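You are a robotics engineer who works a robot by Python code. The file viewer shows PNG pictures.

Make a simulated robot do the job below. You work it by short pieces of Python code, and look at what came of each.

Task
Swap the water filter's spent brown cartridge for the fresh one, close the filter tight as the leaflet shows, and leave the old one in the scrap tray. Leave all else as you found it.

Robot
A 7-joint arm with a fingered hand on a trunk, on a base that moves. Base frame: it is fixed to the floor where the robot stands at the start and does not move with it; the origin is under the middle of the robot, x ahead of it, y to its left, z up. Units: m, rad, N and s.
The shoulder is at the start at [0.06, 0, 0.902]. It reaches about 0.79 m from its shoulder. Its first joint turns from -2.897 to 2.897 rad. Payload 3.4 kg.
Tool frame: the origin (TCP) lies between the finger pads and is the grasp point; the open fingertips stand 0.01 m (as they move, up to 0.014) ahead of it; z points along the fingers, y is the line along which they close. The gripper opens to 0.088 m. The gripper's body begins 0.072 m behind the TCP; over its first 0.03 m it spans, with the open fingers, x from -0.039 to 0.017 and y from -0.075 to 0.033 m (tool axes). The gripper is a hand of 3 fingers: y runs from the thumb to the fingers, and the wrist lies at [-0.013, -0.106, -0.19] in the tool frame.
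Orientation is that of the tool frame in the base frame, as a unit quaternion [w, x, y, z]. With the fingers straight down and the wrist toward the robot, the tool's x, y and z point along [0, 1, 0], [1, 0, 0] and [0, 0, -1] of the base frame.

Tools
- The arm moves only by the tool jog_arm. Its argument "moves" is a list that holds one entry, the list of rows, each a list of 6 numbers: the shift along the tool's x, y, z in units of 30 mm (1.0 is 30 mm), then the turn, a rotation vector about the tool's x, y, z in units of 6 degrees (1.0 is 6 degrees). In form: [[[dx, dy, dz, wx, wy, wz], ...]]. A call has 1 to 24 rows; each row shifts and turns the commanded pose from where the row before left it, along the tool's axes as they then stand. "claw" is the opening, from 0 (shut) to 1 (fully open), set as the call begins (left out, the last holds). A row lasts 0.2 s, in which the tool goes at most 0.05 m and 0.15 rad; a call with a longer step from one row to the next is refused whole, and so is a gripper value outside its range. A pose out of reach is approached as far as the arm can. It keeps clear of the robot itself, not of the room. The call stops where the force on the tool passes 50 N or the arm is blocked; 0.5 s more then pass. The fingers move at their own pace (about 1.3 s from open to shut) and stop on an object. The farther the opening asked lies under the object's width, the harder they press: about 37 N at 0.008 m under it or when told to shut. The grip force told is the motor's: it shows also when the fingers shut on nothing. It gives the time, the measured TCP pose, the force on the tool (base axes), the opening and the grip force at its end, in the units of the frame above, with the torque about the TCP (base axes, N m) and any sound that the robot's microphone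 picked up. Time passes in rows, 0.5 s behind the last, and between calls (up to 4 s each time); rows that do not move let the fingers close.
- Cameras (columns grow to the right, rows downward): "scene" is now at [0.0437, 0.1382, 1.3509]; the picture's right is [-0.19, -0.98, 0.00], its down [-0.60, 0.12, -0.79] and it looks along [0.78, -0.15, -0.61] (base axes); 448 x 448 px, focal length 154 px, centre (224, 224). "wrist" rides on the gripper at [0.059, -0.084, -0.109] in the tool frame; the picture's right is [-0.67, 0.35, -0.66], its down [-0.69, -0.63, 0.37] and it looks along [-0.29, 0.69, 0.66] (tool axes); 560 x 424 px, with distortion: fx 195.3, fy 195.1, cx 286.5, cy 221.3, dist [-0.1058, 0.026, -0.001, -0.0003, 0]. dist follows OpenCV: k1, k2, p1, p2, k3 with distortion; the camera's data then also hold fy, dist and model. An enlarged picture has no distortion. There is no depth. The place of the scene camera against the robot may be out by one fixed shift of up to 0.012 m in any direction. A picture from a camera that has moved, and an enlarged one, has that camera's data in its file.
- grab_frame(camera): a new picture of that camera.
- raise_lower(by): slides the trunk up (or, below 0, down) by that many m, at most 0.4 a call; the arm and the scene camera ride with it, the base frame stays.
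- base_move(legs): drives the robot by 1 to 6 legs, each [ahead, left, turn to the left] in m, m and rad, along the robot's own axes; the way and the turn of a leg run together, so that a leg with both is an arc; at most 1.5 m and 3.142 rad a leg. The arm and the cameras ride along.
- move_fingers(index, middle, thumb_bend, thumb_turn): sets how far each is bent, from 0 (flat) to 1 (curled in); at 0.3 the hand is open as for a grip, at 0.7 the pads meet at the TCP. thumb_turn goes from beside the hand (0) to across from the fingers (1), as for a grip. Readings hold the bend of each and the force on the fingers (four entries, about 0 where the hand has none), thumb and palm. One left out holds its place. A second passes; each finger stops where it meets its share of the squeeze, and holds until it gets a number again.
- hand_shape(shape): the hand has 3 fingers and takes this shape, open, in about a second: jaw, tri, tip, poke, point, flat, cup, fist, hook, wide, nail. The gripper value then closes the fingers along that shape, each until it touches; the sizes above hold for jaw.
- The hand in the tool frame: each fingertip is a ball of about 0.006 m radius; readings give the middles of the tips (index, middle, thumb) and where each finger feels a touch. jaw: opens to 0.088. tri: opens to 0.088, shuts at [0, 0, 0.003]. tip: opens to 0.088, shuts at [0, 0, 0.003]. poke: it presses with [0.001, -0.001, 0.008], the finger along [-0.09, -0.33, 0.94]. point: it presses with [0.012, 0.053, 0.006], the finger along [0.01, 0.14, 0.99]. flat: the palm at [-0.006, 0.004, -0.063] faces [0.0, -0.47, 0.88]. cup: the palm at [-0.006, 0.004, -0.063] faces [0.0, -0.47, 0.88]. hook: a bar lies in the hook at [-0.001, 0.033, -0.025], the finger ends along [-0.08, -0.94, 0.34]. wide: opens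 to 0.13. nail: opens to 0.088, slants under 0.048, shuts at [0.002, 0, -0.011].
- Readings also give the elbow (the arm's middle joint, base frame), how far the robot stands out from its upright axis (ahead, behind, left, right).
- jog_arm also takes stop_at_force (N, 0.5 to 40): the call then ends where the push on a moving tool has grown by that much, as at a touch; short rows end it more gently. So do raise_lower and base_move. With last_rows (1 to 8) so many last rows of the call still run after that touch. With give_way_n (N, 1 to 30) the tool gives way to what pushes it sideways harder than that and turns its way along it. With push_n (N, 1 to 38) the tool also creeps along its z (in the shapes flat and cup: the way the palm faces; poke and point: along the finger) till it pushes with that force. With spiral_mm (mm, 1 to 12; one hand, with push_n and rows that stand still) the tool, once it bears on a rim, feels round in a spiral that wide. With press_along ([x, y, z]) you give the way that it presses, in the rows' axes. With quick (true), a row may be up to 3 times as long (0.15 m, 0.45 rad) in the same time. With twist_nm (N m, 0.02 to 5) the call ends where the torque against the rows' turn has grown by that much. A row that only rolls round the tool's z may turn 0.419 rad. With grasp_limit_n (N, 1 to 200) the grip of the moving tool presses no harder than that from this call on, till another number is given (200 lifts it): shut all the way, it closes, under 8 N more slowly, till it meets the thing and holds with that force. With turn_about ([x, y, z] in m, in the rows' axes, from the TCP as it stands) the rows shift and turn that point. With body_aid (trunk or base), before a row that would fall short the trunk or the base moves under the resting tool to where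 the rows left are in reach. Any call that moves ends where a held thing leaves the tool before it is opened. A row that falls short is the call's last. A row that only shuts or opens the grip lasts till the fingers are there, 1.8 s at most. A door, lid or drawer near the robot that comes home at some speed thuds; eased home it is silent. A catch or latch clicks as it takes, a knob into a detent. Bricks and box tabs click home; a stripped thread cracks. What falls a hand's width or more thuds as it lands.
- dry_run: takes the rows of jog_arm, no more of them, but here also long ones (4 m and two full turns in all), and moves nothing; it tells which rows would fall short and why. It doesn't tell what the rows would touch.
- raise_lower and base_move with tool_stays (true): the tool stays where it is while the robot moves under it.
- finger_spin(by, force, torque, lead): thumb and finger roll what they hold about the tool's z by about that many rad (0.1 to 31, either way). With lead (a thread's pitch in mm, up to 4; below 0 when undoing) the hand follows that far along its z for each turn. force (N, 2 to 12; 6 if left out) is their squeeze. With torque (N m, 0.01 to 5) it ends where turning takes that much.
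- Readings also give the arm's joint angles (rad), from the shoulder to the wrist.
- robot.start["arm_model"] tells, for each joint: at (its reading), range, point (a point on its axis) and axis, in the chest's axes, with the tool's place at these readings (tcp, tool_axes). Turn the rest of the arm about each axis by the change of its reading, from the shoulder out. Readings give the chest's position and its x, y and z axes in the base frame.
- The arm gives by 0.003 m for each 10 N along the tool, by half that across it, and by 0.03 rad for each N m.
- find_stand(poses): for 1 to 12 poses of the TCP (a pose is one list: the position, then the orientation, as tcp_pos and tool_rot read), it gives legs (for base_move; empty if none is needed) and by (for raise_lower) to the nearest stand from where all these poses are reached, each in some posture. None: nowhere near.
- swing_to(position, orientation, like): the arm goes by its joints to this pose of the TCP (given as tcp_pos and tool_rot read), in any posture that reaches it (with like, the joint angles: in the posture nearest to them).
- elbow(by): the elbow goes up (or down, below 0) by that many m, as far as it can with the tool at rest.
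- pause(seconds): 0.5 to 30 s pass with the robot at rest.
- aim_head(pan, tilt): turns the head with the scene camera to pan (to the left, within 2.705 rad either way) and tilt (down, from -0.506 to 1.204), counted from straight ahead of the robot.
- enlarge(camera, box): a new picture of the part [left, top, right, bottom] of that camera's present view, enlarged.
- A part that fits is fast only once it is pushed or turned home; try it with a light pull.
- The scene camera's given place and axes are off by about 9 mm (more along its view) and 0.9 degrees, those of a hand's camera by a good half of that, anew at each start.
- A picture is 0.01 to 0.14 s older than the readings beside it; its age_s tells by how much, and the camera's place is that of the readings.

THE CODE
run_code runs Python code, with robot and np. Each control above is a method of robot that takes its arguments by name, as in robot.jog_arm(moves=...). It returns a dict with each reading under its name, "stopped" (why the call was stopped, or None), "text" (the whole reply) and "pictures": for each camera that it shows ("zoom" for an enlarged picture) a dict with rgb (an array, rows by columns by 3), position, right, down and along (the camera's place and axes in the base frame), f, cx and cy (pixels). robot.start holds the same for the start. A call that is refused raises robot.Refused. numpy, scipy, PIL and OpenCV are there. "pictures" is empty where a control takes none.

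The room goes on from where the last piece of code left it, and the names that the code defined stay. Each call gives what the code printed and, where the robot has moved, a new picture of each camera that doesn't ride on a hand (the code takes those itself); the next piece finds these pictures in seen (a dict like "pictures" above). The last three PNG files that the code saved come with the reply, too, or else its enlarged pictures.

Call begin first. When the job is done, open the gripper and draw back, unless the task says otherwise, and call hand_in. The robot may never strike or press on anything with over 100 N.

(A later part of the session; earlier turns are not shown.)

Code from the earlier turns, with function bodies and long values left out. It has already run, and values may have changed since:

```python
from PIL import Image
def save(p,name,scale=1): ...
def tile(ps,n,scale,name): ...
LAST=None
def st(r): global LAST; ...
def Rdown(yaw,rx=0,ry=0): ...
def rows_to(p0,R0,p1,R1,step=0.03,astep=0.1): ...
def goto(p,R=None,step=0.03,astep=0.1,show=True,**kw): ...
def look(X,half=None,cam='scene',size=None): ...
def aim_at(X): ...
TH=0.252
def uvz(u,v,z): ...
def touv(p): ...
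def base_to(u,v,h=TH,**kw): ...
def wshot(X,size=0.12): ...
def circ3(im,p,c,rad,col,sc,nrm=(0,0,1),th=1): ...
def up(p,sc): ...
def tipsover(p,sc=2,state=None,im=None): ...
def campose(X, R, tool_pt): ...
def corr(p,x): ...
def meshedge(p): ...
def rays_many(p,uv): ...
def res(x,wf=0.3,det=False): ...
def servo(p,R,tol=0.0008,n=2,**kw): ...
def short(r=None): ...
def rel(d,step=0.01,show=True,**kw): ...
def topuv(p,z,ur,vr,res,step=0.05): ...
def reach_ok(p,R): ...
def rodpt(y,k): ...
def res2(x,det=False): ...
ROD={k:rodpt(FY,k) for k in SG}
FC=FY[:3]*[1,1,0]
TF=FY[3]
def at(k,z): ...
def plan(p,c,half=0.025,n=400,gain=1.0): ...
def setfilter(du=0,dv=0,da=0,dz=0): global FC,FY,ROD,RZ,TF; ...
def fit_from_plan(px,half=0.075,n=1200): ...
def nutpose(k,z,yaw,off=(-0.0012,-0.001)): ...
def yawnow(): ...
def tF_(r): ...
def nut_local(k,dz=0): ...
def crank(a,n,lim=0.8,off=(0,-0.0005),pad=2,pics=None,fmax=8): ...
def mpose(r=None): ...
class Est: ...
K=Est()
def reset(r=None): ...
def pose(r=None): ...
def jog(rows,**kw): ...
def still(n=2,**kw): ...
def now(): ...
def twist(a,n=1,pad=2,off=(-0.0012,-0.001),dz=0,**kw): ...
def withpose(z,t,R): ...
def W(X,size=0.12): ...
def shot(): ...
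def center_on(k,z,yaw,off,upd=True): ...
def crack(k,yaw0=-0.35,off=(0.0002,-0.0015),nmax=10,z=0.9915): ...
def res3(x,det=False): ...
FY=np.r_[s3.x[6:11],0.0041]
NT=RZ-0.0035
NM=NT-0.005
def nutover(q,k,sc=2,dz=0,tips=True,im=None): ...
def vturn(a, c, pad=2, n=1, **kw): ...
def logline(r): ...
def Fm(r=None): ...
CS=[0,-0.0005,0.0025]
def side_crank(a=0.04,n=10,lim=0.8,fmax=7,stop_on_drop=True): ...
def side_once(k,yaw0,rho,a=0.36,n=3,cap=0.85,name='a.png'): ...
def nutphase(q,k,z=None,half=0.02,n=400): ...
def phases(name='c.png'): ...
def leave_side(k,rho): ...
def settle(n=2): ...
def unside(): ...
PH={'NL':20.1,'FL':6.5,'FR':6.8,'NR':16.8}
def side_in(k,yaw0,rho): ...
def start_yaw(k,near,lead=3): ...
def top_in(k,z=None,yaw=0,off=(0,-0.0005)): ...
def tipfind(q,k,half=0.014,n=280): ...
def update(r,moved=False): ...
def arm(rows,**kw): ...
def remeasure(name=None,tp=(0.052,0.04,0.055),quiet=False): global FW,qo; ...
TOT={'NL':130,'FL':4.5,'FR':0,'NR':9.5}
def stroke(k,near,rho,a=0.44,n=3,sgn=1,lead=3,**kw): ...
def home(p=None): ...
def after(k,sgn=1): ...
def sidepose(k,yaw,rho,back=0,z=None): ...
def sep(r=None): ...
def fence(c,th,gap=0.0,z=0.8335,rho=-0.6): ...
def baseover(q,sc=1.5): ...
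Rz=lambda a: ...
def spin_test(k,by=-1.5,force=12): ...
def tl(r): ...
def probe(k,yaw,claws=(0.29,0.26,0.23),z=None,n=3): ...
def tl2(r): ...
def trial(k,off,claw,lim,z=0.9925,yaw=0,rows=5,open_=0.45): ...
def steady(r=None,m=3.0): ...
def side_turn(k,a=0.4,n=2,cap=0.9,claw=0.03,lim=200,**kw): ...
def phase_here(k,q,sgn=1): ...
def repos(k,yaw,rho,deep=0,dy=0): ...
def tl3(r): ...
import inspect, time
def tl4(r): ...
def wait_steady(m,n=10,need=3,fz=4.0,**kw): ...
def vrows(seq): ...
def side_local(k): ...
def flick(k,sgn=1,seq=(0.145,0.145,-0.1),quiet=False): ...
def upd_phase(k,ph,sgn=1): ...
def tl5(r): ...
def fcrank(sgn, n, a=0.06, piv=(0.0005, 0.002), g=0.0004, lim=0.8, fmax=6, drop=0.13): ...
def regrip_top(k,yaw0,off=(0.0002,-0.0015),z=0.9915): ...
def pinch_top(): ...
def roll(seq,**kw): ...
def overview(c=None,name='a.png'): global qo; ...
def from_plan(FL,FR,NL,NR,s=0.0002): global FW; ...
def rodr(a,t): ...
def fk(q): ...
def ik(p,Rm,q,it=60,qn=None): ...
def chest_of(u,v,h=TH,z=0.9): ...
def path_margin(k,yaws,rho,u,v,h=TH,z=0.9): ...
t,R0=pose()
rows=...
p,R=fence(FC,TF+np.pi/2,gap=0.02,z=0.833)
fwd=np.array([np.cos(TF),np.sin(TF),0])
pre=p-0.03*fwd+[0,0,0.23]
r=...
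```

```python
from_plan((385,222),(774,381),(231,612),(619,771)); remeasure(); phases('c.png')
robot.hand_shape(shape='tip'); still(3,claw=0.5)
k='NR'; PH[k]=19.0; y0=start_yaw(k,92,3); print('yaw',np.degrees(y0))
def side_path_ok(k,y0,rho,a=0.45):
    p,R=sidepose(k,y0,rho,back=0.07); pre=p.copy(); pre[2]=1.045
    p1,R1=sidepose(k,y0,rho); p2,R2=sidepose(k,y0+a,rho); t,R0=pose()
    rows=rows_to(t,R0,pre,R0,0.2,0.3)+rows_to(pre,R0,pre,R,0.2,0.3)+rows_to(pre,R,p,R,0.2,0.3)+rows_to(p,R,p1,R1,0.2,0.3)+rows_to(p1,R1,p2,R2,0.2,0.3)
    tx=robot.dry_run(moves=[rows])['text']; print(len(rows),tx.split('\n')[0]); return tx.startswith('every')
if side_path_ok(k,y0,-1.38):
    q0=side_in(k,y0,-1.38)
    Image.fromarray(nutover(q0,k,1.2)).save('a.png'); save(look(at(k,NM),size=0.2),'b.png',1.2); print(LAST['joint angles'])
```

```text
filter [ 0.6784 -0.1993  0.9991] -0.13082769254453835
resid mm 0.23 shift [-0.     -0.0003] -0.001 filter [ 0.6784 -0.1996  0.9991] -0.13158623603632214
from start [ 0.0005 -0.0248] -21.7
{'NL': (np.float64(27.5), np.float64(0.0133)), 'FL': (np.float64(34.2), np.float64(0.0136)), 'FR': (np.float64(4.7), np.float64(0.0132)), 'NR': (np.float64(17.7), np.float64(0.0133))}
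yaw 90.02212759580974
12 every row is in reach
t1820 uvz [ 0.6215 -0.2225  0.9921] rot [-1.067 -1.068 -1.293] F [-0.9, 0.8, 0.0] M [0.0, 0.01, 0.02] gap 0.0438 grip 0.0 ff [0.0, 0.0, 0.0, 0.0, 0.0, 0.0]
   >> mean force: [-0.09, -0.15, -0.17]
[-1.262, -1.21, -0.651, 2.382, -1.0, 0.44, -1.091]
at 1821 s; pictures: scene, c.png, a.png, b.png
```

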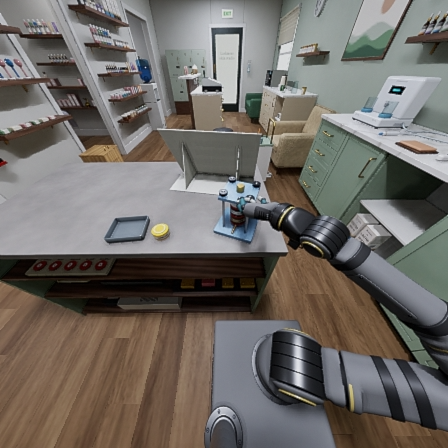

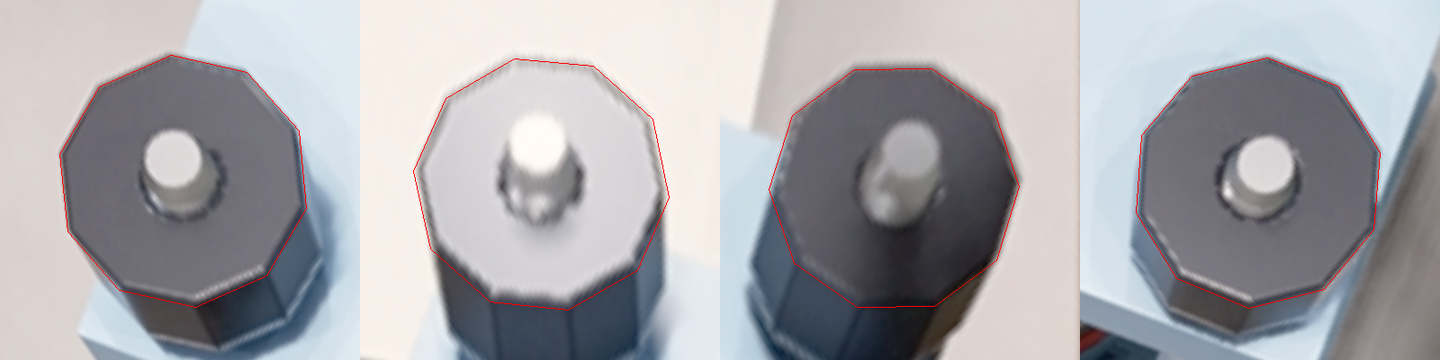

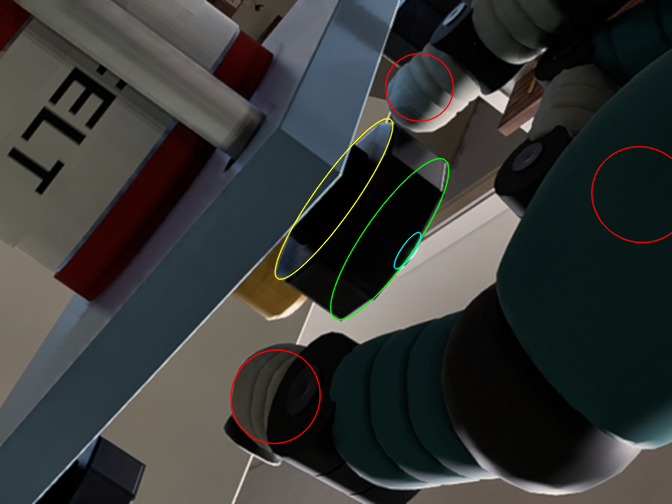

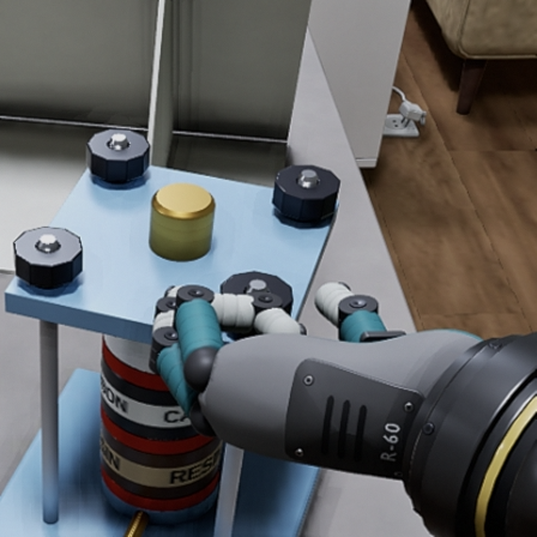

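```python
def flick(k,sgn=1,seq=(0.14,0.14,0.14,-0.12),tries=4,fz=2.5):
    for tr in range(tries):
        still(2,claw=0.38)
        ok=wait_steady(5,n=3,need=2,fz=fz,claw=0.0,grasp_limit_n=8) and sep()>0.031
        f=tF_(LAST)
        if ok:
            still(2,claw=0.0,grasp_limit_n=20); ok=wait_steady(22,n=3,need=1,fz=fz,claw=0.0,grasp_limit_n=200) and sep()>0.030; f=tF_(LAST)
        if ok:
            r=arm(vrows([sgn*a for a in seq]),turn_about=CS); tl4(r)
            if sep()<0.022: print('SLIPPED OFF'); tl4(still(3,claw=0.02,grasp_limit_n=2)); return None
            r=still(6,claw=0.5); tl4(r); return True
        still(5,claw=0.5)
        d=np.array([0,np.clip(f[1]*0.0002,-0.0005,0.0005),np.clip(f[2]*0.0001,-0.0004,0.0004)]); print('  retry',f.round(1))
        Rm=pose()[1]; rel(Rm.apply([0,0,-0.004]),show=False); rel(Rm.apply(d+[0,0,0.004]),show=False); now()
    return False
res=flick(k); print(res); now()
q=W(at(k,NM),0.07); Image.fromarray(nutover(q,k,1.0)).save('a.png')
if res is not None: after(k)
```

```text
Ft [-0.5  0.7 -5.3] Mz -0.01 grip 5.0 [1.3, 0.1, 1.1] tips [[0.0, 13.0, 4.0], [-0.0, -17.0, 4.0]] touch [[-0.0, 11.0, 6.0], [-0.0, -14.0, 4.0]]  
Ft [  1.7   2.6 -10.5] Mz 0.14 grip 8.3 [7.0, 0.0, 6.5] tips [[0.0, 10.0, 4.0], [-0.0, -17.0, 4.0]] touch [[-0.0, 9.0, 5.0], [0.0, -16.0, 3.0]]  
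Ft [  0.4  -1.7 -13.7] Mz 0.0 grip 5.1 [0.1, 0.1, 0.1] tips [[2.0, 2.0, 2.0], [0.0, -14.0, 2.0]] touch []  
  retry [  0.4  -1.7 -13.7]
Ft [ 0.4 -1.4 -9.1] Mz -0.14 grip 4.5 [0.0, 0.0, 0.0] tips [[2.0, -1.0, 2.0], [1.0, -14.0, 1.0]] touch []  
  retry [ 0.4 -1.4 -9.1]
Ft [ 0.3 -1.5 -8.6] Mz -0.17 grip 4.5 [0.0, 0.0, 0.0] tips [[2.0, 1.0, 2.0], [-1.0, -17.0, 2.0]] touch []  
  retry [ 0.3 -1.5 -8.6]
Ft [ 0.3 -1.6 -6.9] Mz 0.18 grip 6.7 [0.6, 0.1, 2.3] tips [[3.0, -3.0, 1.0], [-0.0, -13.0, 2.0]] touch [[-1.0, -3.0, 6.0], [-0.0, -16.0, 9.0]]  
  retry [ 0.3 -1.6 -6.9]
False
FILTER MOVED
resid mm 13.2 shift [0.0023 0.0021] 0.013 filter [ 0.6807 -0.1975  0.9991] -0.11871025996604362
== NR turned 30.2 total 42.8
at 1868 s; pictures: scene, a.png, c.png
```

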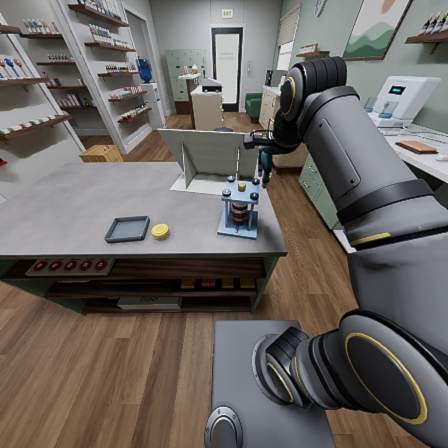

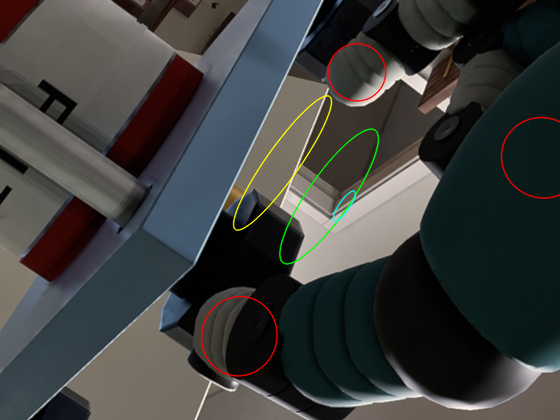

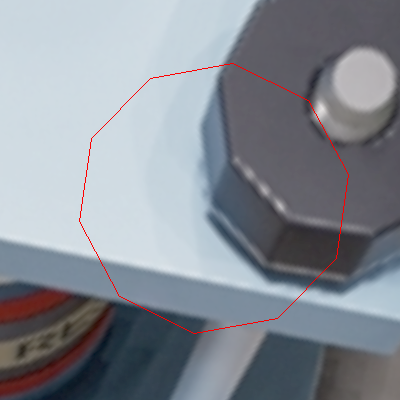

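```python
PH['NR']=19.0; TOT['NR']=12.6
overview(); print(touv(FY[:3]),TF)
```

```text
[ 0.6807 -0.1975  0.9991] -0.11871025996604362
at 1871 s; pictures: scene, a.png
```

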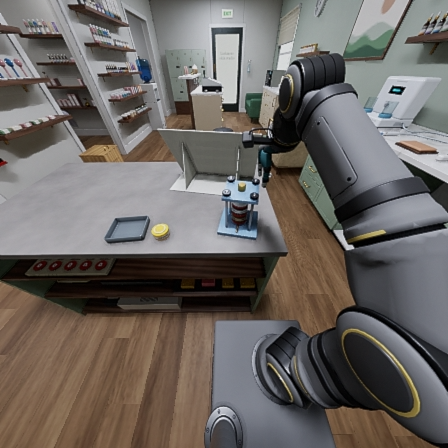

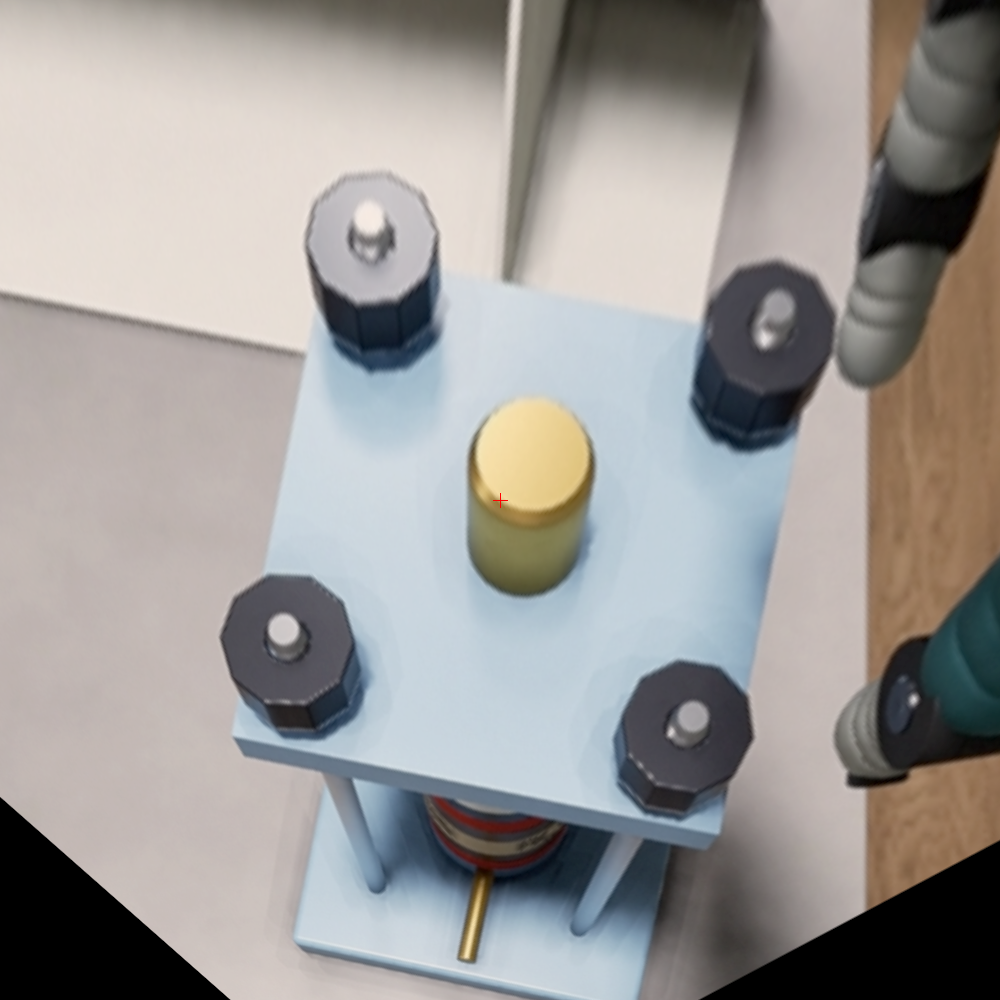

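```python
from_plan((369,216),(779,304),(283,629),(692,717)); remeasure(); phases('c.png')
k='NL'; q0=top_in(k,z=NM+0.0025)
t0=LAST['time_s']; z0=pose()[0][2]
r=st(robot.finger_spin(by=-6.28,force=5,lead=-1.25)); reset(r); short(r); print('dt',r['time_s']-t0,'dz',r['tcp_pos'][2]-z0)
q1=W(at(k,NM),0.07)
Image.fromarray(np.hstack([nutover(q,k,1.2) for q in (q0,q1)])).save('a.png')
```

```text
filter [ 0.6874 -0.2036  0.9991] 0.04293214295101133
resid mm 0.2 shift [-0.0002 -0.0009] 0.0 filter [ 0.6871 -0.2045  0.9991] 0.043091342088751865
from start [ 0.0093 -0.0298] -11.7
{'NL': (np.float64(28.0), np.float64(0.0134)), 'FL': (np.float64(34.2), np.float64(0.0137)), 'FR': (np.float64(4.3), np.float64(0.0134)), 'NR': (np.float64(19.7), np.float64(0.0133))}
  rod in tool [ 1.8 -1.5 -6.1] z 0.9930 vs model [-0.8  1.3]
  rod in tool [-0.3 -0.4 -5.6] z 0.9935 vs model [-0.4  0.5]
t1920 uvz [ 0.6552 -0.1554  0.9949] rot [-0.006  0.002 -1.034] F [-0.1, -0.7, 0.6] M [0.0, 0.01, -0.01] gap 0.0275 grip 0.0 ff [0.1, 0.0, 0.1, 0.1, 0.0, 0.0]
   >> mean force: [-0.39, 0.26, -0.35]
   >> fingers rolled: -6.283
   >> strokes: 4
dt 40.59999999999991 dz 0.001414285724274933
at 1920 s; pictures: scene, c.png, a.png
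```

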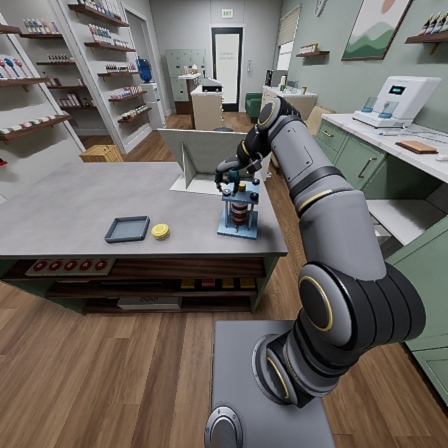

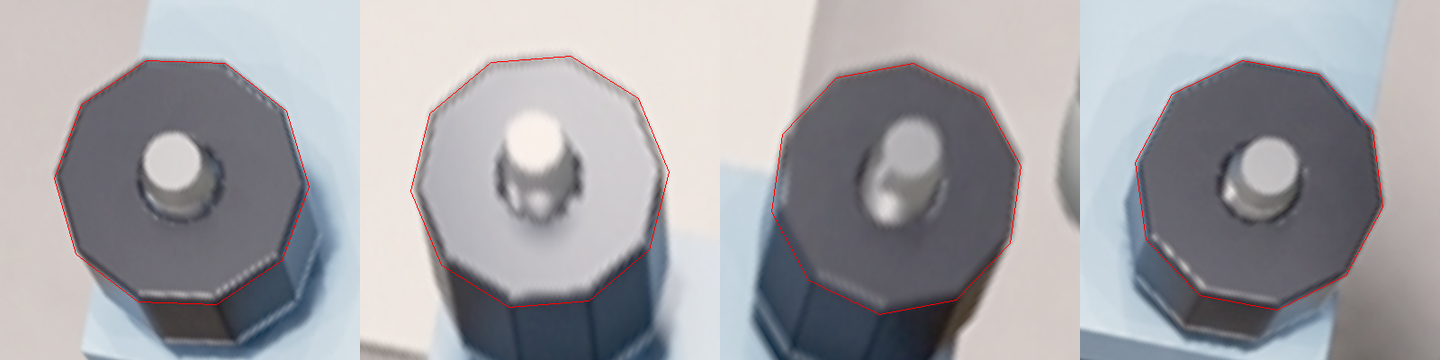

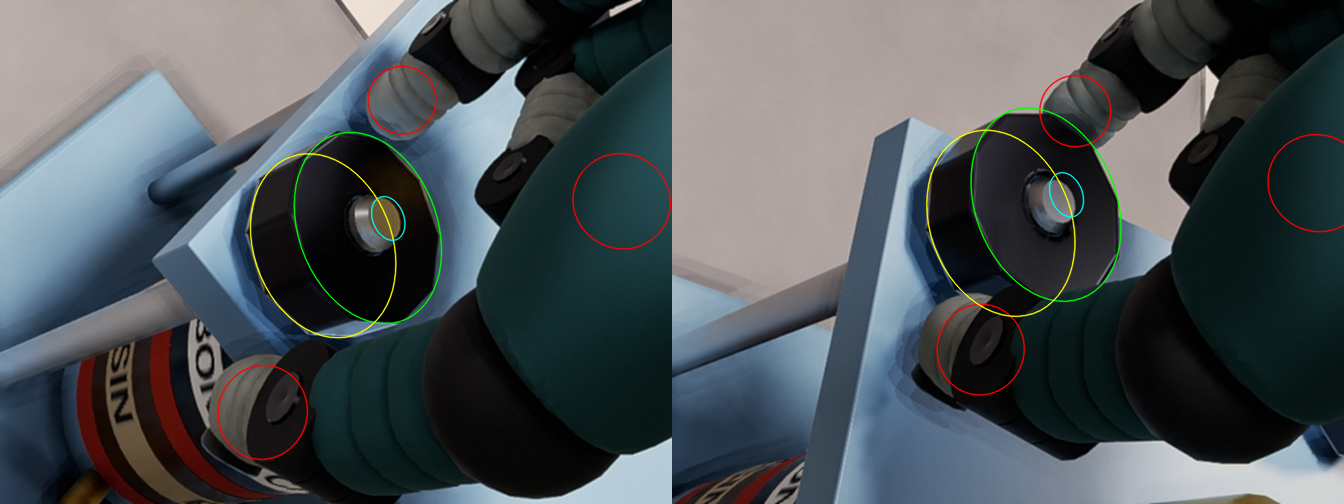

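```python
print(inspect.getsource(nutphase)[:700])
def nut_h(q,k,guess=0.0,axis=None):
    global NT
    keep=NT; NT=keep+guess
    try: o=nutphase(q,k)
    finally: NT=keep
    P=np.array(q['position']); d=o[2]-P; ax=ROD[k] if axis is None else axis
    s=((ax-P)[:2]@d[:2])/(d[:2]@d[:2]); X=P+s*d
    return X[2]-keep,np.linalg.norm((X-ax)[:2]),o
for q in (q0,q1):
    X,_=tipfind(q,k,half=0.008,n=160); h=nut_h(q,k,0,X); print('dz %.4f miss %.4f'%h[:2], touv(X-ROD[k]))
z0=LAST['tcp_pos'][2]; t0=LAST['time_s']
r=st(robot.finger_spin(by=-18.85,force=5,lead=-1.25)); reset(r); short(r); print('dt',r['time_s']-t0,'dz',r['tcp_pos'][2]-z0)
q2=W(at(k,NM+0.005),0.07); h=nut_h(q2,k,0.005); print('dz %.4f miss %.4f'%h[:2])
Image.fromarray(nutover(q2,k,1.2,dz=0.005)).save('a.png'); Image.fromarray(h[2][3]).save('b.png')
```

```text
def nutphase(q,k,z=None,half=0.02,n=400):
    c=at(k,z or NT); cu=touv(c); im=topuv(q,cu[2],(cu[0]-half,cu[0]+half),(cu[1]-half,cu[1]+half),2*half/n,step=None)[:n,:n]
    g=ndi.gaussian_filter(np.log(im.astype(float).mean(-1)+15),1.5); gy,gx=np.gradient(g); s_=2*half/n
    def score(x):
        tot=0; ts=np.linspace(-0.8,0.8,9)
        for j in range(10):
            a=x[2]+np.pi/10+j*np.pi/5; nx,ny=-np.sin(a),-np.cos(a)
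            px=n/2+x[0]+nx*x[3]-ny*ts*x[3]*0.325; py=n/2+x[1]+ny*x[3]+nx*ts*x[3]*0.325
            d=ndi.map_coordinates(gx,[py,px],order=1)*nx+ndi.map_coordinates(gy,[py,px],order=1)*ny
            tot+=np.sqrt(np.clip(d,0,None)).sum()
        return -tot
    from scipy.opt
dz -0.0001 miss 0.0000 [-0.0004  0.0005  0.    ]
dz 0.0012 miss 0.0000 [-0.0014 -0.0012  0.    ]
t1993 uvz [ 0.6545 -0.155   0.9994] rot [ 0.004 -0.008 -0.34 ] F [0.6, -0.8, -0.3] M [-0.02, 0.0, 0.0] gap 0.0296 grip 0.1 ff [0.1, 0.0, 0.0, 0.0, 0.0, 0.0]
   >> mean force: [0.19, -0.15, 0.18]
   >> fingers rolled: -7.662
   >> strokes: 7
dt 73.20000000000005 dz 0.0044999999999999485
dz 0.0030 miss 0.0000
at 1993 s; pictures: scene, a.png, b.png
```

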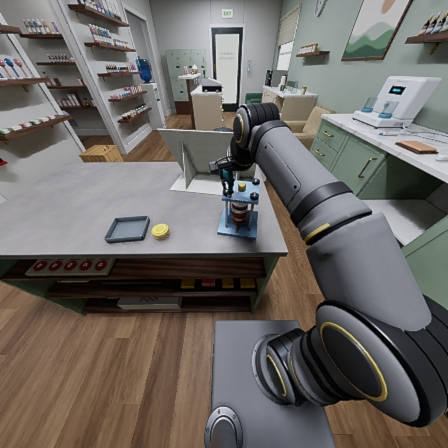

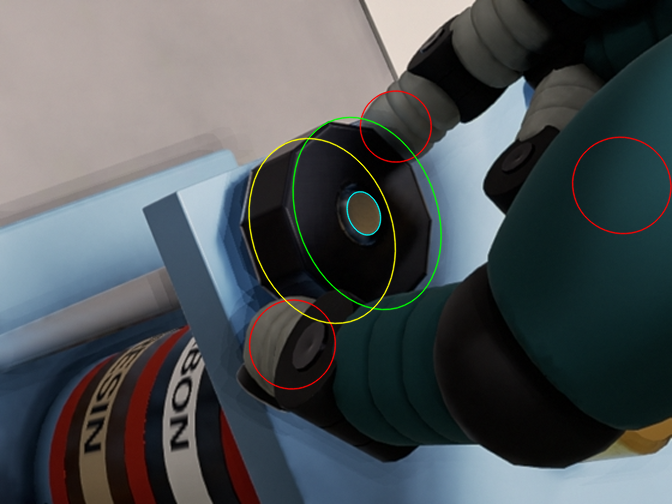

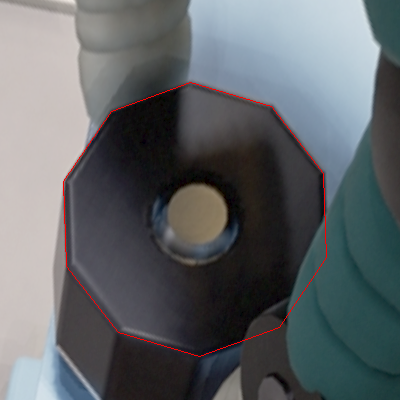

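```python
print(r.keys())
H={'NL':0.003,'FL':0.0002,'FR':0,'NR':0}
def meas_h(k):
    q=W(at(k,NM+H[k]),0.07); h=nut_h(q,k,H[k]); print(k,'height %.4f'%h[0],'phase %.1f'%((h[2][0]-np.degrees(TF-TH))%36),'r %.4f'%h[2][1]); H[k]=h[0]; return q,h[2][3]
def reseat(k,yaw=0,dz=0.0025,off=(0,-0.0005)):
    still(3,claw=0.5)
    p,R=nutpose(k,NM+H[k]+dz+0.003,yaw,off=off); goto(p,R,astep=0.15,show=False); now()
    p,R=nutpose(k,NM+H[k]+dz,yaw,off=off); goto(p,R,show=False); now()
reseat(k); q,im=meas_h(k)
w0=time.time(); z0=LAST['tcp_pos'][2]; t0=LAST['time_s']
r=st(robot.finger_spin(by=-12,force=5,lead=-1.3)); reset(r); short(r); print('dt',r['time_s']-t0,'dz',r['tcp_pos'][2]-z0,'wall',time.time()-w0)
H[k]+=0.0013*abs(r['fingers rolled'])/6.28; q2,im=meas_h(k)
Image.fromarray(nutover(q2,k,1.2,dz=H[k])).save('a.png'); Image.fromarray(im).save('b.png')
```

```text
dict_keys(['stopped', 'text', 'time_s', 'tcp_pos', 'tool_rot', 'ft_force', 'mean force', 'moment', 'finger_gap', 'finger_force', 'shape', 'bend', 'finger forces', 'fingertips', 'joint angles', 'elbow', 'trunk travel left (down, up)', 'robot x, y, heading', 'stands out', 'chest position', 'chest axes', 'head pan, tilt', 'fingers rolled', 'strokes', 'pictures'])
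NL height 0.0027 phase 13.2 r 0.0133
t2064 uvz [ 0.6548 -0.1548  1.0042] rot [ 0.002  0.006 -1.393] F [0.8, -0.2, -0.2] M [0.0, -0.01, 0.03] gap 0.0243 grip 4.8 ff [4.5, 0.0, 0.0, 0.0, 4.3, 0.0]
   >> touch: [[-0.0002, 0.0125, 0.0028], -, [0.0011, -0.0159, 0.0028]]
   >> fingers rolled: -9.774
   >> strokes: 6
   >> stopped: it has come off its thread and is still held
dt 66.59999999999991 dz 0.007800000000000029 wall 167.0021243095398
NL height 0.0048 phase 26.5 r 0.0132
at 2063 s; pictures: scene, a.png, b.png
```

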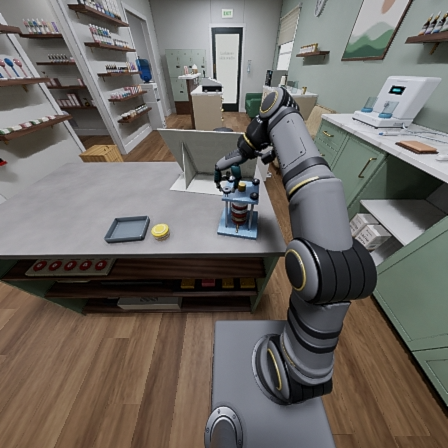

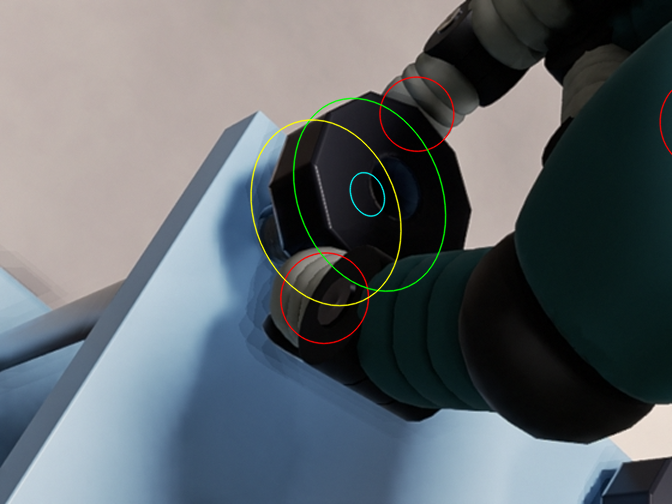

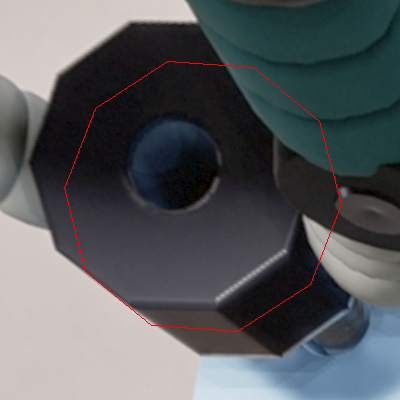

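```python
K.fixedgrip=False
for i in range(3): r=rel([0,0,0.007],step=0.004,show=False); tl4(r)
def held_nut(q,ztop=-0.0025,name=None):
    # decagon top face of a held nut, fitted in the plane of the given tool z
    t,R=q['t'],q['R']; c=t+R.apply([0,-0.001,ztop]); ROD['_']=c.copy()
    o=nutphase(q,'_',z=c[2]); del ROD['_']
    P=np.array(q['position']); X=P+(o[2]-P)*0.01335/o[1]
    l=R.inv().apply(X-t); print('held nut top in tool',(l*1000).round(1),'in plane',(R.inv().apply(o[2]-t)*1000).round(1),'r %.4f'%o[1]); return l,o[3]
now(); q=W(pose()[0],0.07); l,im=held_nut(q)
Image.fromarray(nutover(q,k,1.2,dz=pose()[0][2]+0.0025-NT)).save('a.png'); Image.fromarray(im).save('b.png'); save(look(pose()[0]-[0,0,0.02],size=0.15),'c.png',1.2)
```

```text
Ft [-0.4  1.1  0.7] Mz -0.01 grip 7.7 [8.1, 0.1, 7.0] tips [[-0.0, 16.0, 3.0], [1.0, -19.0, 2.0]] touch [[1.0, 13.0, 3.0], [0.0, -14.0, 2.0]]  
Ft [0.1 0.3 0.3] Mz 0.01 grip 8.6 [7.4, 0.0, 7.4] tips [[-0.0, 16.0, 3.0], [1.0, -19.0, 2.0]] touch [[0.0, 14.0, 3.0], [0.0, -14.0, 2.0]]  
Ft [-0.1 -0.4 -0.4] Mz 0.0 grip 7.9 [7.4, 0.0, 7.5] tips [[-0.0, 16.0, 3.0], [1.0, -19.0, 2.0]] touch [[2.0, 13.0, 3.0], [-0.0, -14.0, 2.0]]  
held nut top in tool [-2.2  2.7  2.7] in plane [ 0.6 -1.5 -2.5] r 0.0127
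at 2067 s; pictures: scene, a.png, b.png, c.png
```

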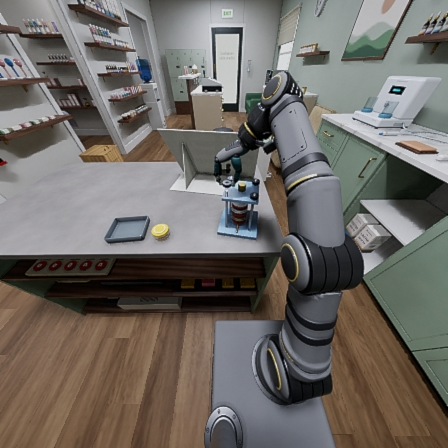

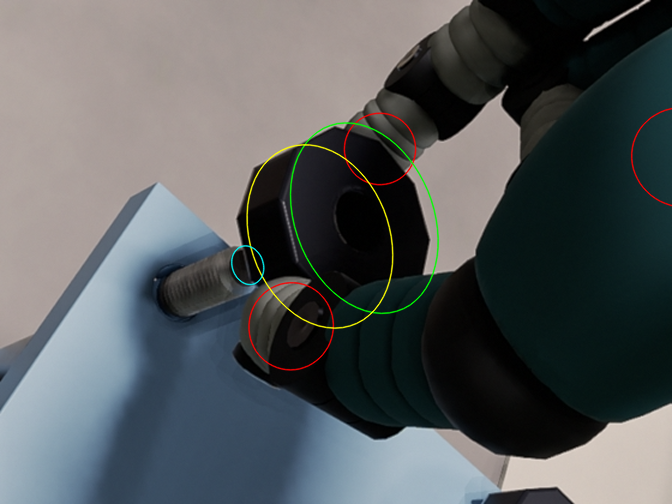

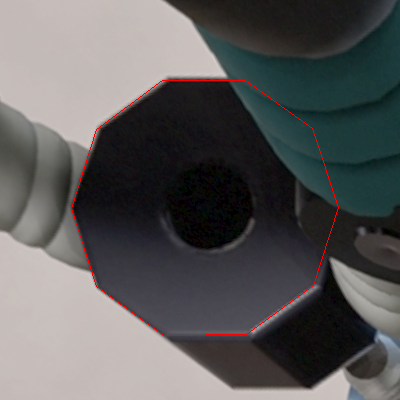

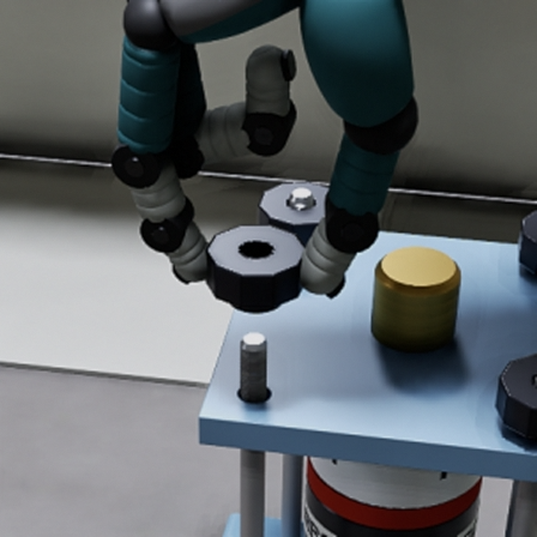

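```python
PARK={'NL':(0.73,0.10),'FL':(0.73,0.05),'NR':(0.73,0.0),'FR':(0.73,-0.05)}
def put_nut(k):
    u,v=PARK[k]; R=Rdown(TH)
    t=pose()[0]; rel([0,0,max(0,1.04-t[2])],step=0.01,show=False)
    goto(uvz(u,v,1.04),R,step=0.025,show=False); r=goto(uvz(u,v,0.85),R,step=0.025,show=False); now(); tl4(LAST)
    if r['stopped']: raise RuntimeError(r['stopped'])
    r=goto(uvz(u,v,0.828),R,step=0.002,stop_at_force=1.5,show=False); short(r)
    q=W(pose()[0],0.08)
    still(5,claw=0.55); zc=LAST['tcp_pos'][2]
    rel([0,0,0.03],show=False); now()
    return q,W(uvz(u,v,0.83),0.08)
qa,qb=put_nut('NL'); tile([qa,qb],2,1.2,'a.png')
```

```text
(estimate reset) [-0.0045 -0.1206 -0.0005]
Ft [ 0.1 -0.2  0.8] Mz -0.03 grip 8.0 [6.9, 0.0, 7.0] tips [[-0.0, 16.0, 3.0], [1.0, -19.0, 2.0]] touch [[1.0, 13.0, 3.0], [0.0, -14.0, 3.0]]  
t2077 uvz [0.7279 0.102  0.834 ] rot [0.    0.    0.001] F [0.1, 0.3, 0.3] M [0.02, 0.02, -0.03] gap 0.0231 grip 8.2 ff [7.4, 0.0, 0.1, 0.1, 7.3, 0.0]
   >> touch: [[0.0014, 0.0135, 0.0034], -, [0.0016, -0.0139, 0.0022]]
   >> stopped in row 12: the force on the tool changed by as much as was asked; the commanded pose now lies on the row's line, as far along as the tool got
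at 2081 s; pictures: scene, a.png
```

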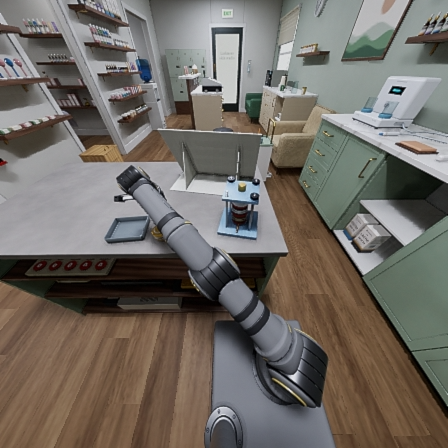

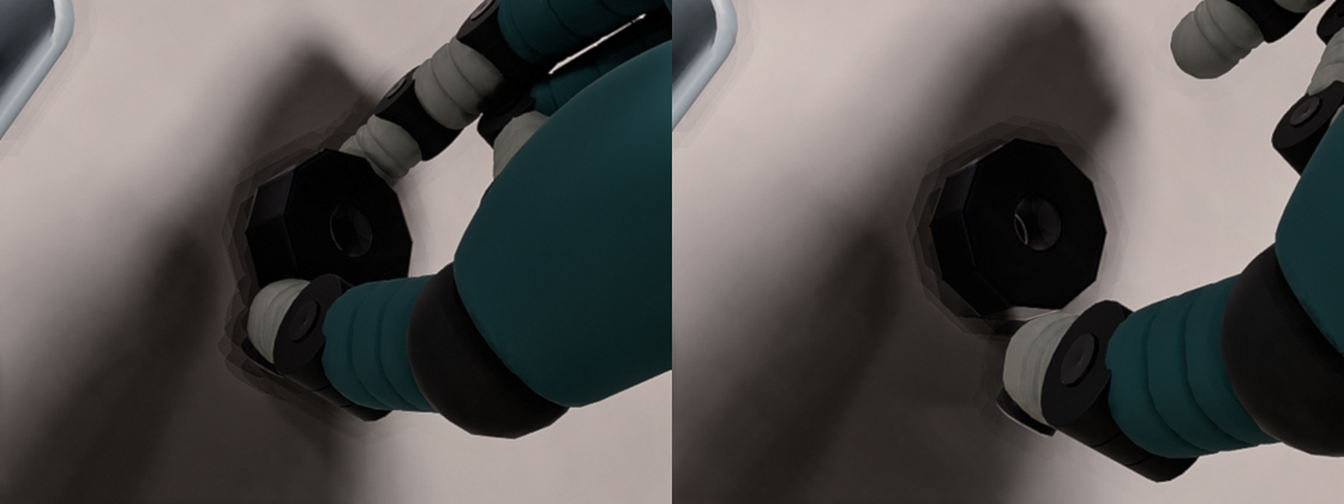

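```python
def go(p,R=None,tol=0.006,**kw):
    # goto that refuses to carry on after a move that fell short
    r=goto(p,R,show=False,**kw); t,Rm=mpose(r)
    if r['stopped'] or np.linalg.norm(t-p)>tol+0.004:
        print([l for l in r['text'].split('\n') if not l.startswith(('time_s','tcp','tool_rot','ft_','moment','finger','shape','bend','elbow','trunk','robot x','stands','chest','head'))])
        if r['stopped'] and 'stop_at_force' in kw: return r
        raise RuntimeError('move ended at %s instead of %s'%(touv(t),touv(p)))
    return r
print(LAST['joint angles'],touv(np.array(LAST['elbow'])))
go(uvz(0.72,0.08,1.05),Rdown(TH))
save(look(uvz(0.68,0.1,0.83),size=0.35),'b.png',1.2)
go(uvz(0.68,-0.15,1.05),Rdown(TH)); K.fixedgrip=True
k='FL'; q0=top_in(k,z=NM+0.0025)
for i in range(5): tl4(still(2,claw=0,grasp_limit_n=3))
still(4,claw=0.5)
Image.fromarray(nutover(q0,k,1.0)).save('a.png')
```

```text
[-0.962, 0.894, -0.419, 0.496, -0.11, 1.311, 0.77] [ 0.4139 -0.125   0.9553]
   (estimate reset) [ 0.0023  0.0185 -0.1693]
['joint angles: [-0.894, 1.0, -0.394, 0.23, -0.094, 1.456, 0.742]', 'out of reach, approached as far as the arm can: row 1 (row 1: the arm is stretched; short by 0.01 m and 0.0 rad)', "joints allow a turn about the tool's z of: [0.0, 0.0]"]
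Traceback (most recent call last):
  File "code134", line 10, in <module>
    go(uvz(0.72,0.08,1.05),Rdown(TH))
    ~~^^^^^^^^^^^^^^^^^^^^^^^^^^^^^^^
  File "code134", line 7, in go
    raise RuntimeError('move ended at %s instead of %s'%(touv(t),touv(p)))
RuntimeError: move ended at [0.7268 0.0973 0.8807] instead of [0.72 0.08 1.05]
at 2082 s; pictures: scene
```

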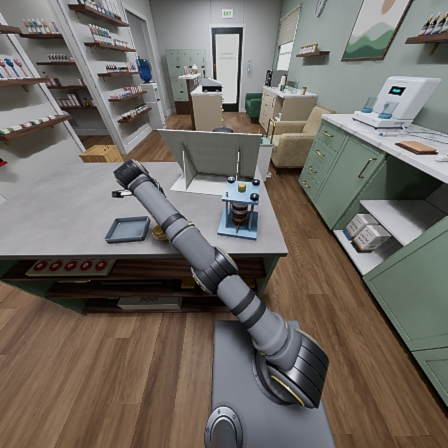

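```python
go(uvz(0.69,0.03,0.93),Rdown(TH)); go(uvz(0.66,-0.04,1.05),Rdown(TH)); go(uvz(0.68,-0.15,1.05),Rdown(TH)); K.fixedgrip=True
save(look(uvz(0.68,0.1,0.83),size=0.35),'b.png',1.2); settle(1)
k='FL'; q0=top_in(k,z=NM+0.0025)
for i in range(6): tl4(still(2,claw=0,grasp_limit_n=3))
still(4,claw=0.5)
Image.fromarray(nutover(q0,k,1.0)).save('a.png')
```

```text
rod in tool [-0.6 -1.  -5.8] z 0.9933 vs model [-0.7 -0.1]
  rod in tool [-0.6 -1.2 -6. ] z 0.9931 vs model [-1.3 -0.6]
  rod in tool [-0.4 -0.4 -6.2] z 0.9929 vs model [-0.8 -1. ]
Ft [ 1.4  0.5 -1.6] Mz 0.03 grip 3.2 [0.0, 0.0, 0.1] tips [[1.0, 14.0, 3.0], [1.0, -15.0, 3.0]] touch []  
Ft [ 3.2  1.2 -0.8] Mz 0.01 grip 3.0 [0.1, 0.0, 0.0] tips [[1.0, 14.0, 3.0], [2.0, -15.0, 4.0]] touch []  
Ft [ 2.9  2.  -1.3] Mz -0.01 grip 2.6 [3.9, 0.1, 3.6] tips [[1.0, 14.0, 3.0], [2.0, -15.0, 4.0]] touch [[2.0, 13.0, 4.0], [1.0, -14.0, 3.0]]  
Ft [ 3.5  2.7 -1.8] Mz 0.02 grip 3.3 [3.8, 0.1, 3.7] tips [[0.0, 14.0, 4.0], [2.0, -15.0, 4.0]] touch [[0.0, 13.0, 4.0], [1.0, -14.0, 3.0]]  
Ft [ 4.   3.2 -2.2] Mz 0.05 grip 2.8 [3.9, 0.0, 3.5] tips [[0.0, 14.0, 4.0], [2.0, -15.0, 4.0]] touch [[-0.0, 13.0, 4.0], [1.0, -14.0, 3.0]]  
Ft [ 3.7  2.9 -1.7] Mz 0.03 grip 3.3 [4.0, 0.0, 3.6] tips [[0.0, 14.0, 4.0], [2.0, -15.0, 4.0]] touch [[1.0, 13.0, 4.0], [2.0, -15.0, 3.0]]
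at 2101 s; pictures: scene, b.png, a.png
```

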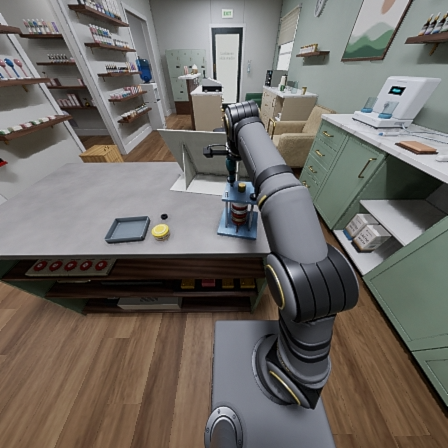

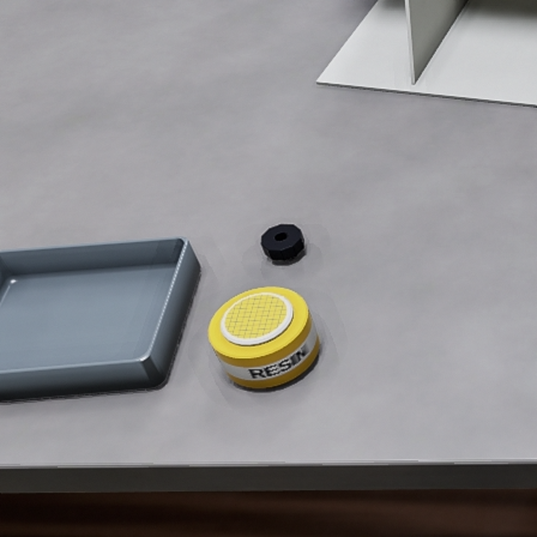

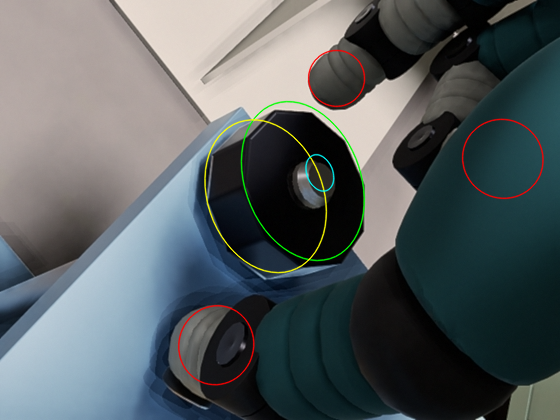

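```python
def test_pinch(lim=3,n=4,op=0.4,tag=''):
    out=[]
    for i in range(n):
        r=still(2,claw=0,grasp_limit_n=lim); out.append((round(sep()*1000),r['finger forces'][0],r['finger forces'][4]))
        if np.linalg.norm(tF_(r))>5: break
    print(tag,out,'Ft',tF_(r).round(1),'touch',[(np.array(t)*1000).round(0).tolist() for t in r.get('touch') or [] if isinstance(t,list)])
    still(3,claw=op); return sep(r)
w0=time.time()
off=(0.0004,0.0002)
for yaw,dz in [(0,0.0065),(0.7,0.0025),(1.4,0.0025),(-0.7,0.0025),(-1.3,0.0025)]:
    p,R=nutpose(k,NM+dz+0.004,yaw,off=off); go(p,R,astep=0.15); p,R=nutpose(k,NM+dz,yaw,off=off); go(p,R)
    test_pinch(tag='yaw %.1f dz %.4f'%(yaw,dz))
print(time.time()-w0)
```

```text
yaw 0.0 dz 0.0065 [(22, 0.9, 0.3), (16, 0.0, 0.1)] Ft [-4.4 -1.1 -8.9] touch []
yaw 0.7 dz 0.0025 [(29, 4.9, 4.1), (29, 0.0, 0.0), (28, 4.6, 3.5), (30, 4.6, 3.4)] Ft [-0.8  2.9 -2.7] touch [[0.0, 14.0, 4.0], [0.0, -14.0, 2.0]]
   (estimate reset) [ 0.0013 -0.0003 -0.0009]
   (estimate reset) [-0.0029 -0.0007 -0.0007]
yaw 1.4 dz 0.0025 [(30, 0.1, 0.0), (31, 3.8, 1.4)] Ft [-7.4 -0.4 -6.7] touch [[0.0, 16.0, 4.0], [0.0, -11.0, 2.0]]
yaw -0.7 dz 0.0025 [(30, 0.0, 0.1), (29, 0.1, 0.0), (29, 0.0, 0.0)] Ft [-2.8  0.2 -4.6] touch []
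   (estimate reset) [-0.0002 -0.0003 -0.0042]
   (estimate reset) [-0.0005 -0.0015 -0.0012]
yaw -1.3 dz 0.0025 [(29, 0.1, 0.0)] Ft [-3.3 -0.2 -3.7] touch []
165.6010446548462
at 2136 s; pictures: scene
```

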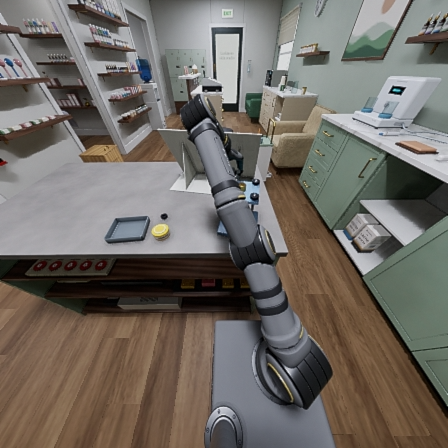

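```python
rel([0,0,0.03],show=False); go(at('FL',1.03),Rdown(TH),astep=0.15); remeasure(quiet=True)
q0=top_in(k,z=NM+0.0025); still(3,claw=0.38); now(); tl4(LAST)
R=pose()[1]; p0=pose()[0]
for sgn,name in [(-1,'index'),(1,'thumb')]:
    for i in range(7):
        r=rel(R.apply([0,sgn*0.0016,0]),show=False); c=R.inv().apply(at(k,NM)-np.array(r['tcp_pos']))
        ft=np.array(r['fingertips'])[0 if sgn<0 else 2]
        print(name,'tip-axis %.1f'%(1000*np.hypot(*(ft-c)[:2])),end=' '); tl4(r)
        if np.linalg.norm(tF_(r))>4: break
    goto(p0,R,show=False)
```

```text
(estimate reset) [-0.002  -0.0036 -0.0258]
['joint angles: [-0.777, 0.251, -0.634, 1.035, 0.026, 1.272, 0.201]', "joints allow a turn about the tool's z of: [0.873, -1.047]"]
Traceback (most recent call last):
  File "code137", line 1, in <module>
    rel([0,0,0.03],show=False); go(at('FL',1.03),Rdown(TH),astep=0.15); remeasure(quiet=True)
                                ~~^^^^^^^^^^^^^^^^^^^^^^^^^^^^^^^^^^^^
  File "code134", line 7, in go
    raise RuntimeError('move ended at %s instead of %s'%(touv(t),touv(p)))
RuntimeError: move ended at [ 0.7341 -0.1752  1.0042] instead of [ 0.7369 -0.1722  1.03  ]
at 2138 s; pictures: scene
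```

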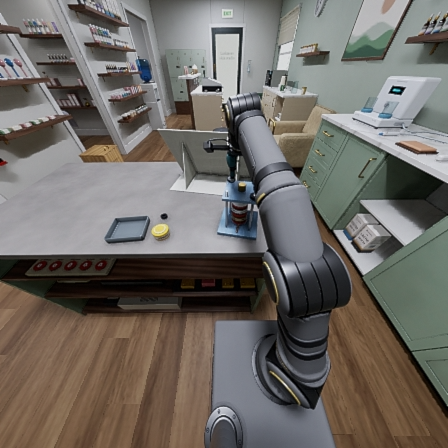

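```python
short(); reset(); rel([0,0,0.03],show=False)
r=st(robot.raise_lower(by=0.085)); reset(r); short(r)
go(uvz(0.68,-0.2,1.07),Rdown(TH)); remeasure(quiet=True)
q0=top_in(k,z=NM+0.0025); still(3,claw=0.38); now(); tl4(LAST)
R=pose()[1]; p0=pose()[0]
for sgn,name in [(-1,'index'),(1,'thumb')]:
    for i in range(7):
        r=rel(R.apply([0,sgn*0.0016,0]),show=False); c=R.inv().apply(at(k,NM)-np.array(r['tcp_pos']))
        ft=np.array(r['fingertips'])[0 if sgn<0 else 2]
        print(name,'tip-axis %.1f'%(1000*np.hypot(*(ft-c)[:2])),end=' '); tl4(r)
        if np.linalg.norm(tF_(r))>4: break
    goto(p0,R,show=False)
```

```text
t2138 uvz [ 0.7341 -0.1752  1.0042] rot [ 0.003 -0.002 -0.002] F [-1.0, 0.5, 0.4] M [-0.02, 0.01, 0.01] gap 0.035 grip 0.1 ff [0.0, 0.0, 0.0, 0.0, 0.0, 0.0]
t2141 uvz [ 0.7339 -0.1744  1.1183] rot [ 0.005 -0.004  0.004] F [0.2, 0.6, 0.0] M [0.0, -0.01, 0.0] gap 0.035 grip 0.1 ff [0.0, 0.0, 0.0, 0.0, 0.1, 0.0]
resid mm 0.09 shift [-0.0006 -0.0003] 0.0 filter [ 0.6868 -0.2047  0.9991] 0.04315252048996844
  rod in tool [-0.5 -1.5 -6. ] z 0.9931 vs model [-0.3 -0.2]
  rod in tool [-0.4 -0.9 -6. ] z 0.9931 vs model [-0.5 -0.5]
Ft [ 0.   0.5 -0.2] Mz 0.02 grip 0.0 [0.0, 0.0, 0.0] tips [[0.0, 23.0, 2.0], [0.0, -24.0, 2.0]] touch []  
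index tip-axis 23.6 Ft [-0.4  0.1  1.1] Mz 0.0 grip 0.0 [0.0, 0.0, 0.1] tips [[0.0, 23.0, 2.0], [0.0, -24.0, 2.0]] touch []  
index tip-axis 21.4 Ft [ 0.4 -1.   0.1] Mz -0.01 grip 0.1 [0.0, 0.0, 0.0] tips [[0.0, 23.0, 2.0], [0.0, -24.0, 2.0]] touch []  
index tip-axis 19.5 Ft [-0.6 -0.1 -0.8] Mz 0.03 grip 0.1 [0.0, 0.0, 0.0] tips [[0.0, 23.0, 4.0], [0.0, -24.0, 2.0]] touch []  
index tip-axis 18.4 Ft [-0.1 -0.  -0.3] Mz 0.0 grip 0.0 [0.0, 0.1, 0.1] tips [[0.0, 23.0, 4.0], [0.0, -24.0, 2.0]] touch []  
index tip-axis 18.6 Ft [-3.8  1.  -2.8] Mz -0.15 grip 0.1 [0.2, 0.0, 0.0] tips [[0.0, 24.0, 4.0], [0.0, -24.0, 2.0]] touch []  
thumb tip-axis 21.3 Ft [-0.   0.4 -0.4] Mz -0.01 grip 0.0 [0.0, 0.0, 0.0] tips [[-0.0, 23.0, 4.0], [0.0, -24.0, 2.0]] touch []  
thumb tip-axis 20.1 Ft [ 0.6  0.1 -0.3] Mz -0.01 grip 0.1 [0.0, 0.1, 0.1] tips [[-0.0, 23.0, 4.0], [0.0, -24.0, 2.0]] touch []  
thumb tip-axis 18.8 Ft [-0.1 -0.8 -1.2] Mz 0.01 grip 0.1 [0.0, 0.0, 0.0] tips [[-0.0, 23.0, 4.0], [0.0, -24.0, 2.0]] touch []  
thumb tip-axis 19.8 Ft [ 0.2 -1.3 -1.4] Mz 0.01 grip 0.1 [0.0, 0.1, 0.0] tips [[-0.0, 23.0, 4.0], [0.0, -26.0, 2.0]] touch []  
thumb tip-axis 17.2 Ft [ 1.4 -1.8 -1.5] Mz -0.06 grip 0.0 [0.0, 0.1, 0.1] tips [[-0.0, 23.0, 4.0], [2.0, -25.0, 2.0]] touch []  
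thumb tip-axis 17.1 Ft [ 1.6 -1.9 -3.1] Mz -0.04 grip 0.0 [0.0, 0.0, 0.7] tips [[-0.0, 23.0, 4.0], [2.0, -26.0, 3.0]] touch [[1.0, -23.0, 2.0]]  
thumb tip-axis 15.2 Ft [ 1.5 -1.2 -1. ] Mz -0.03 grip 0.1 [0.1, 0.1, 0.0] tips [[-0.0, 23.0, 4.0], [2.0, -26.0, 3.0]] touch []
at 2161 s; pictures: scene, 2587_zoom.png, 2593_zoom.png, 2597_zoom.png
```

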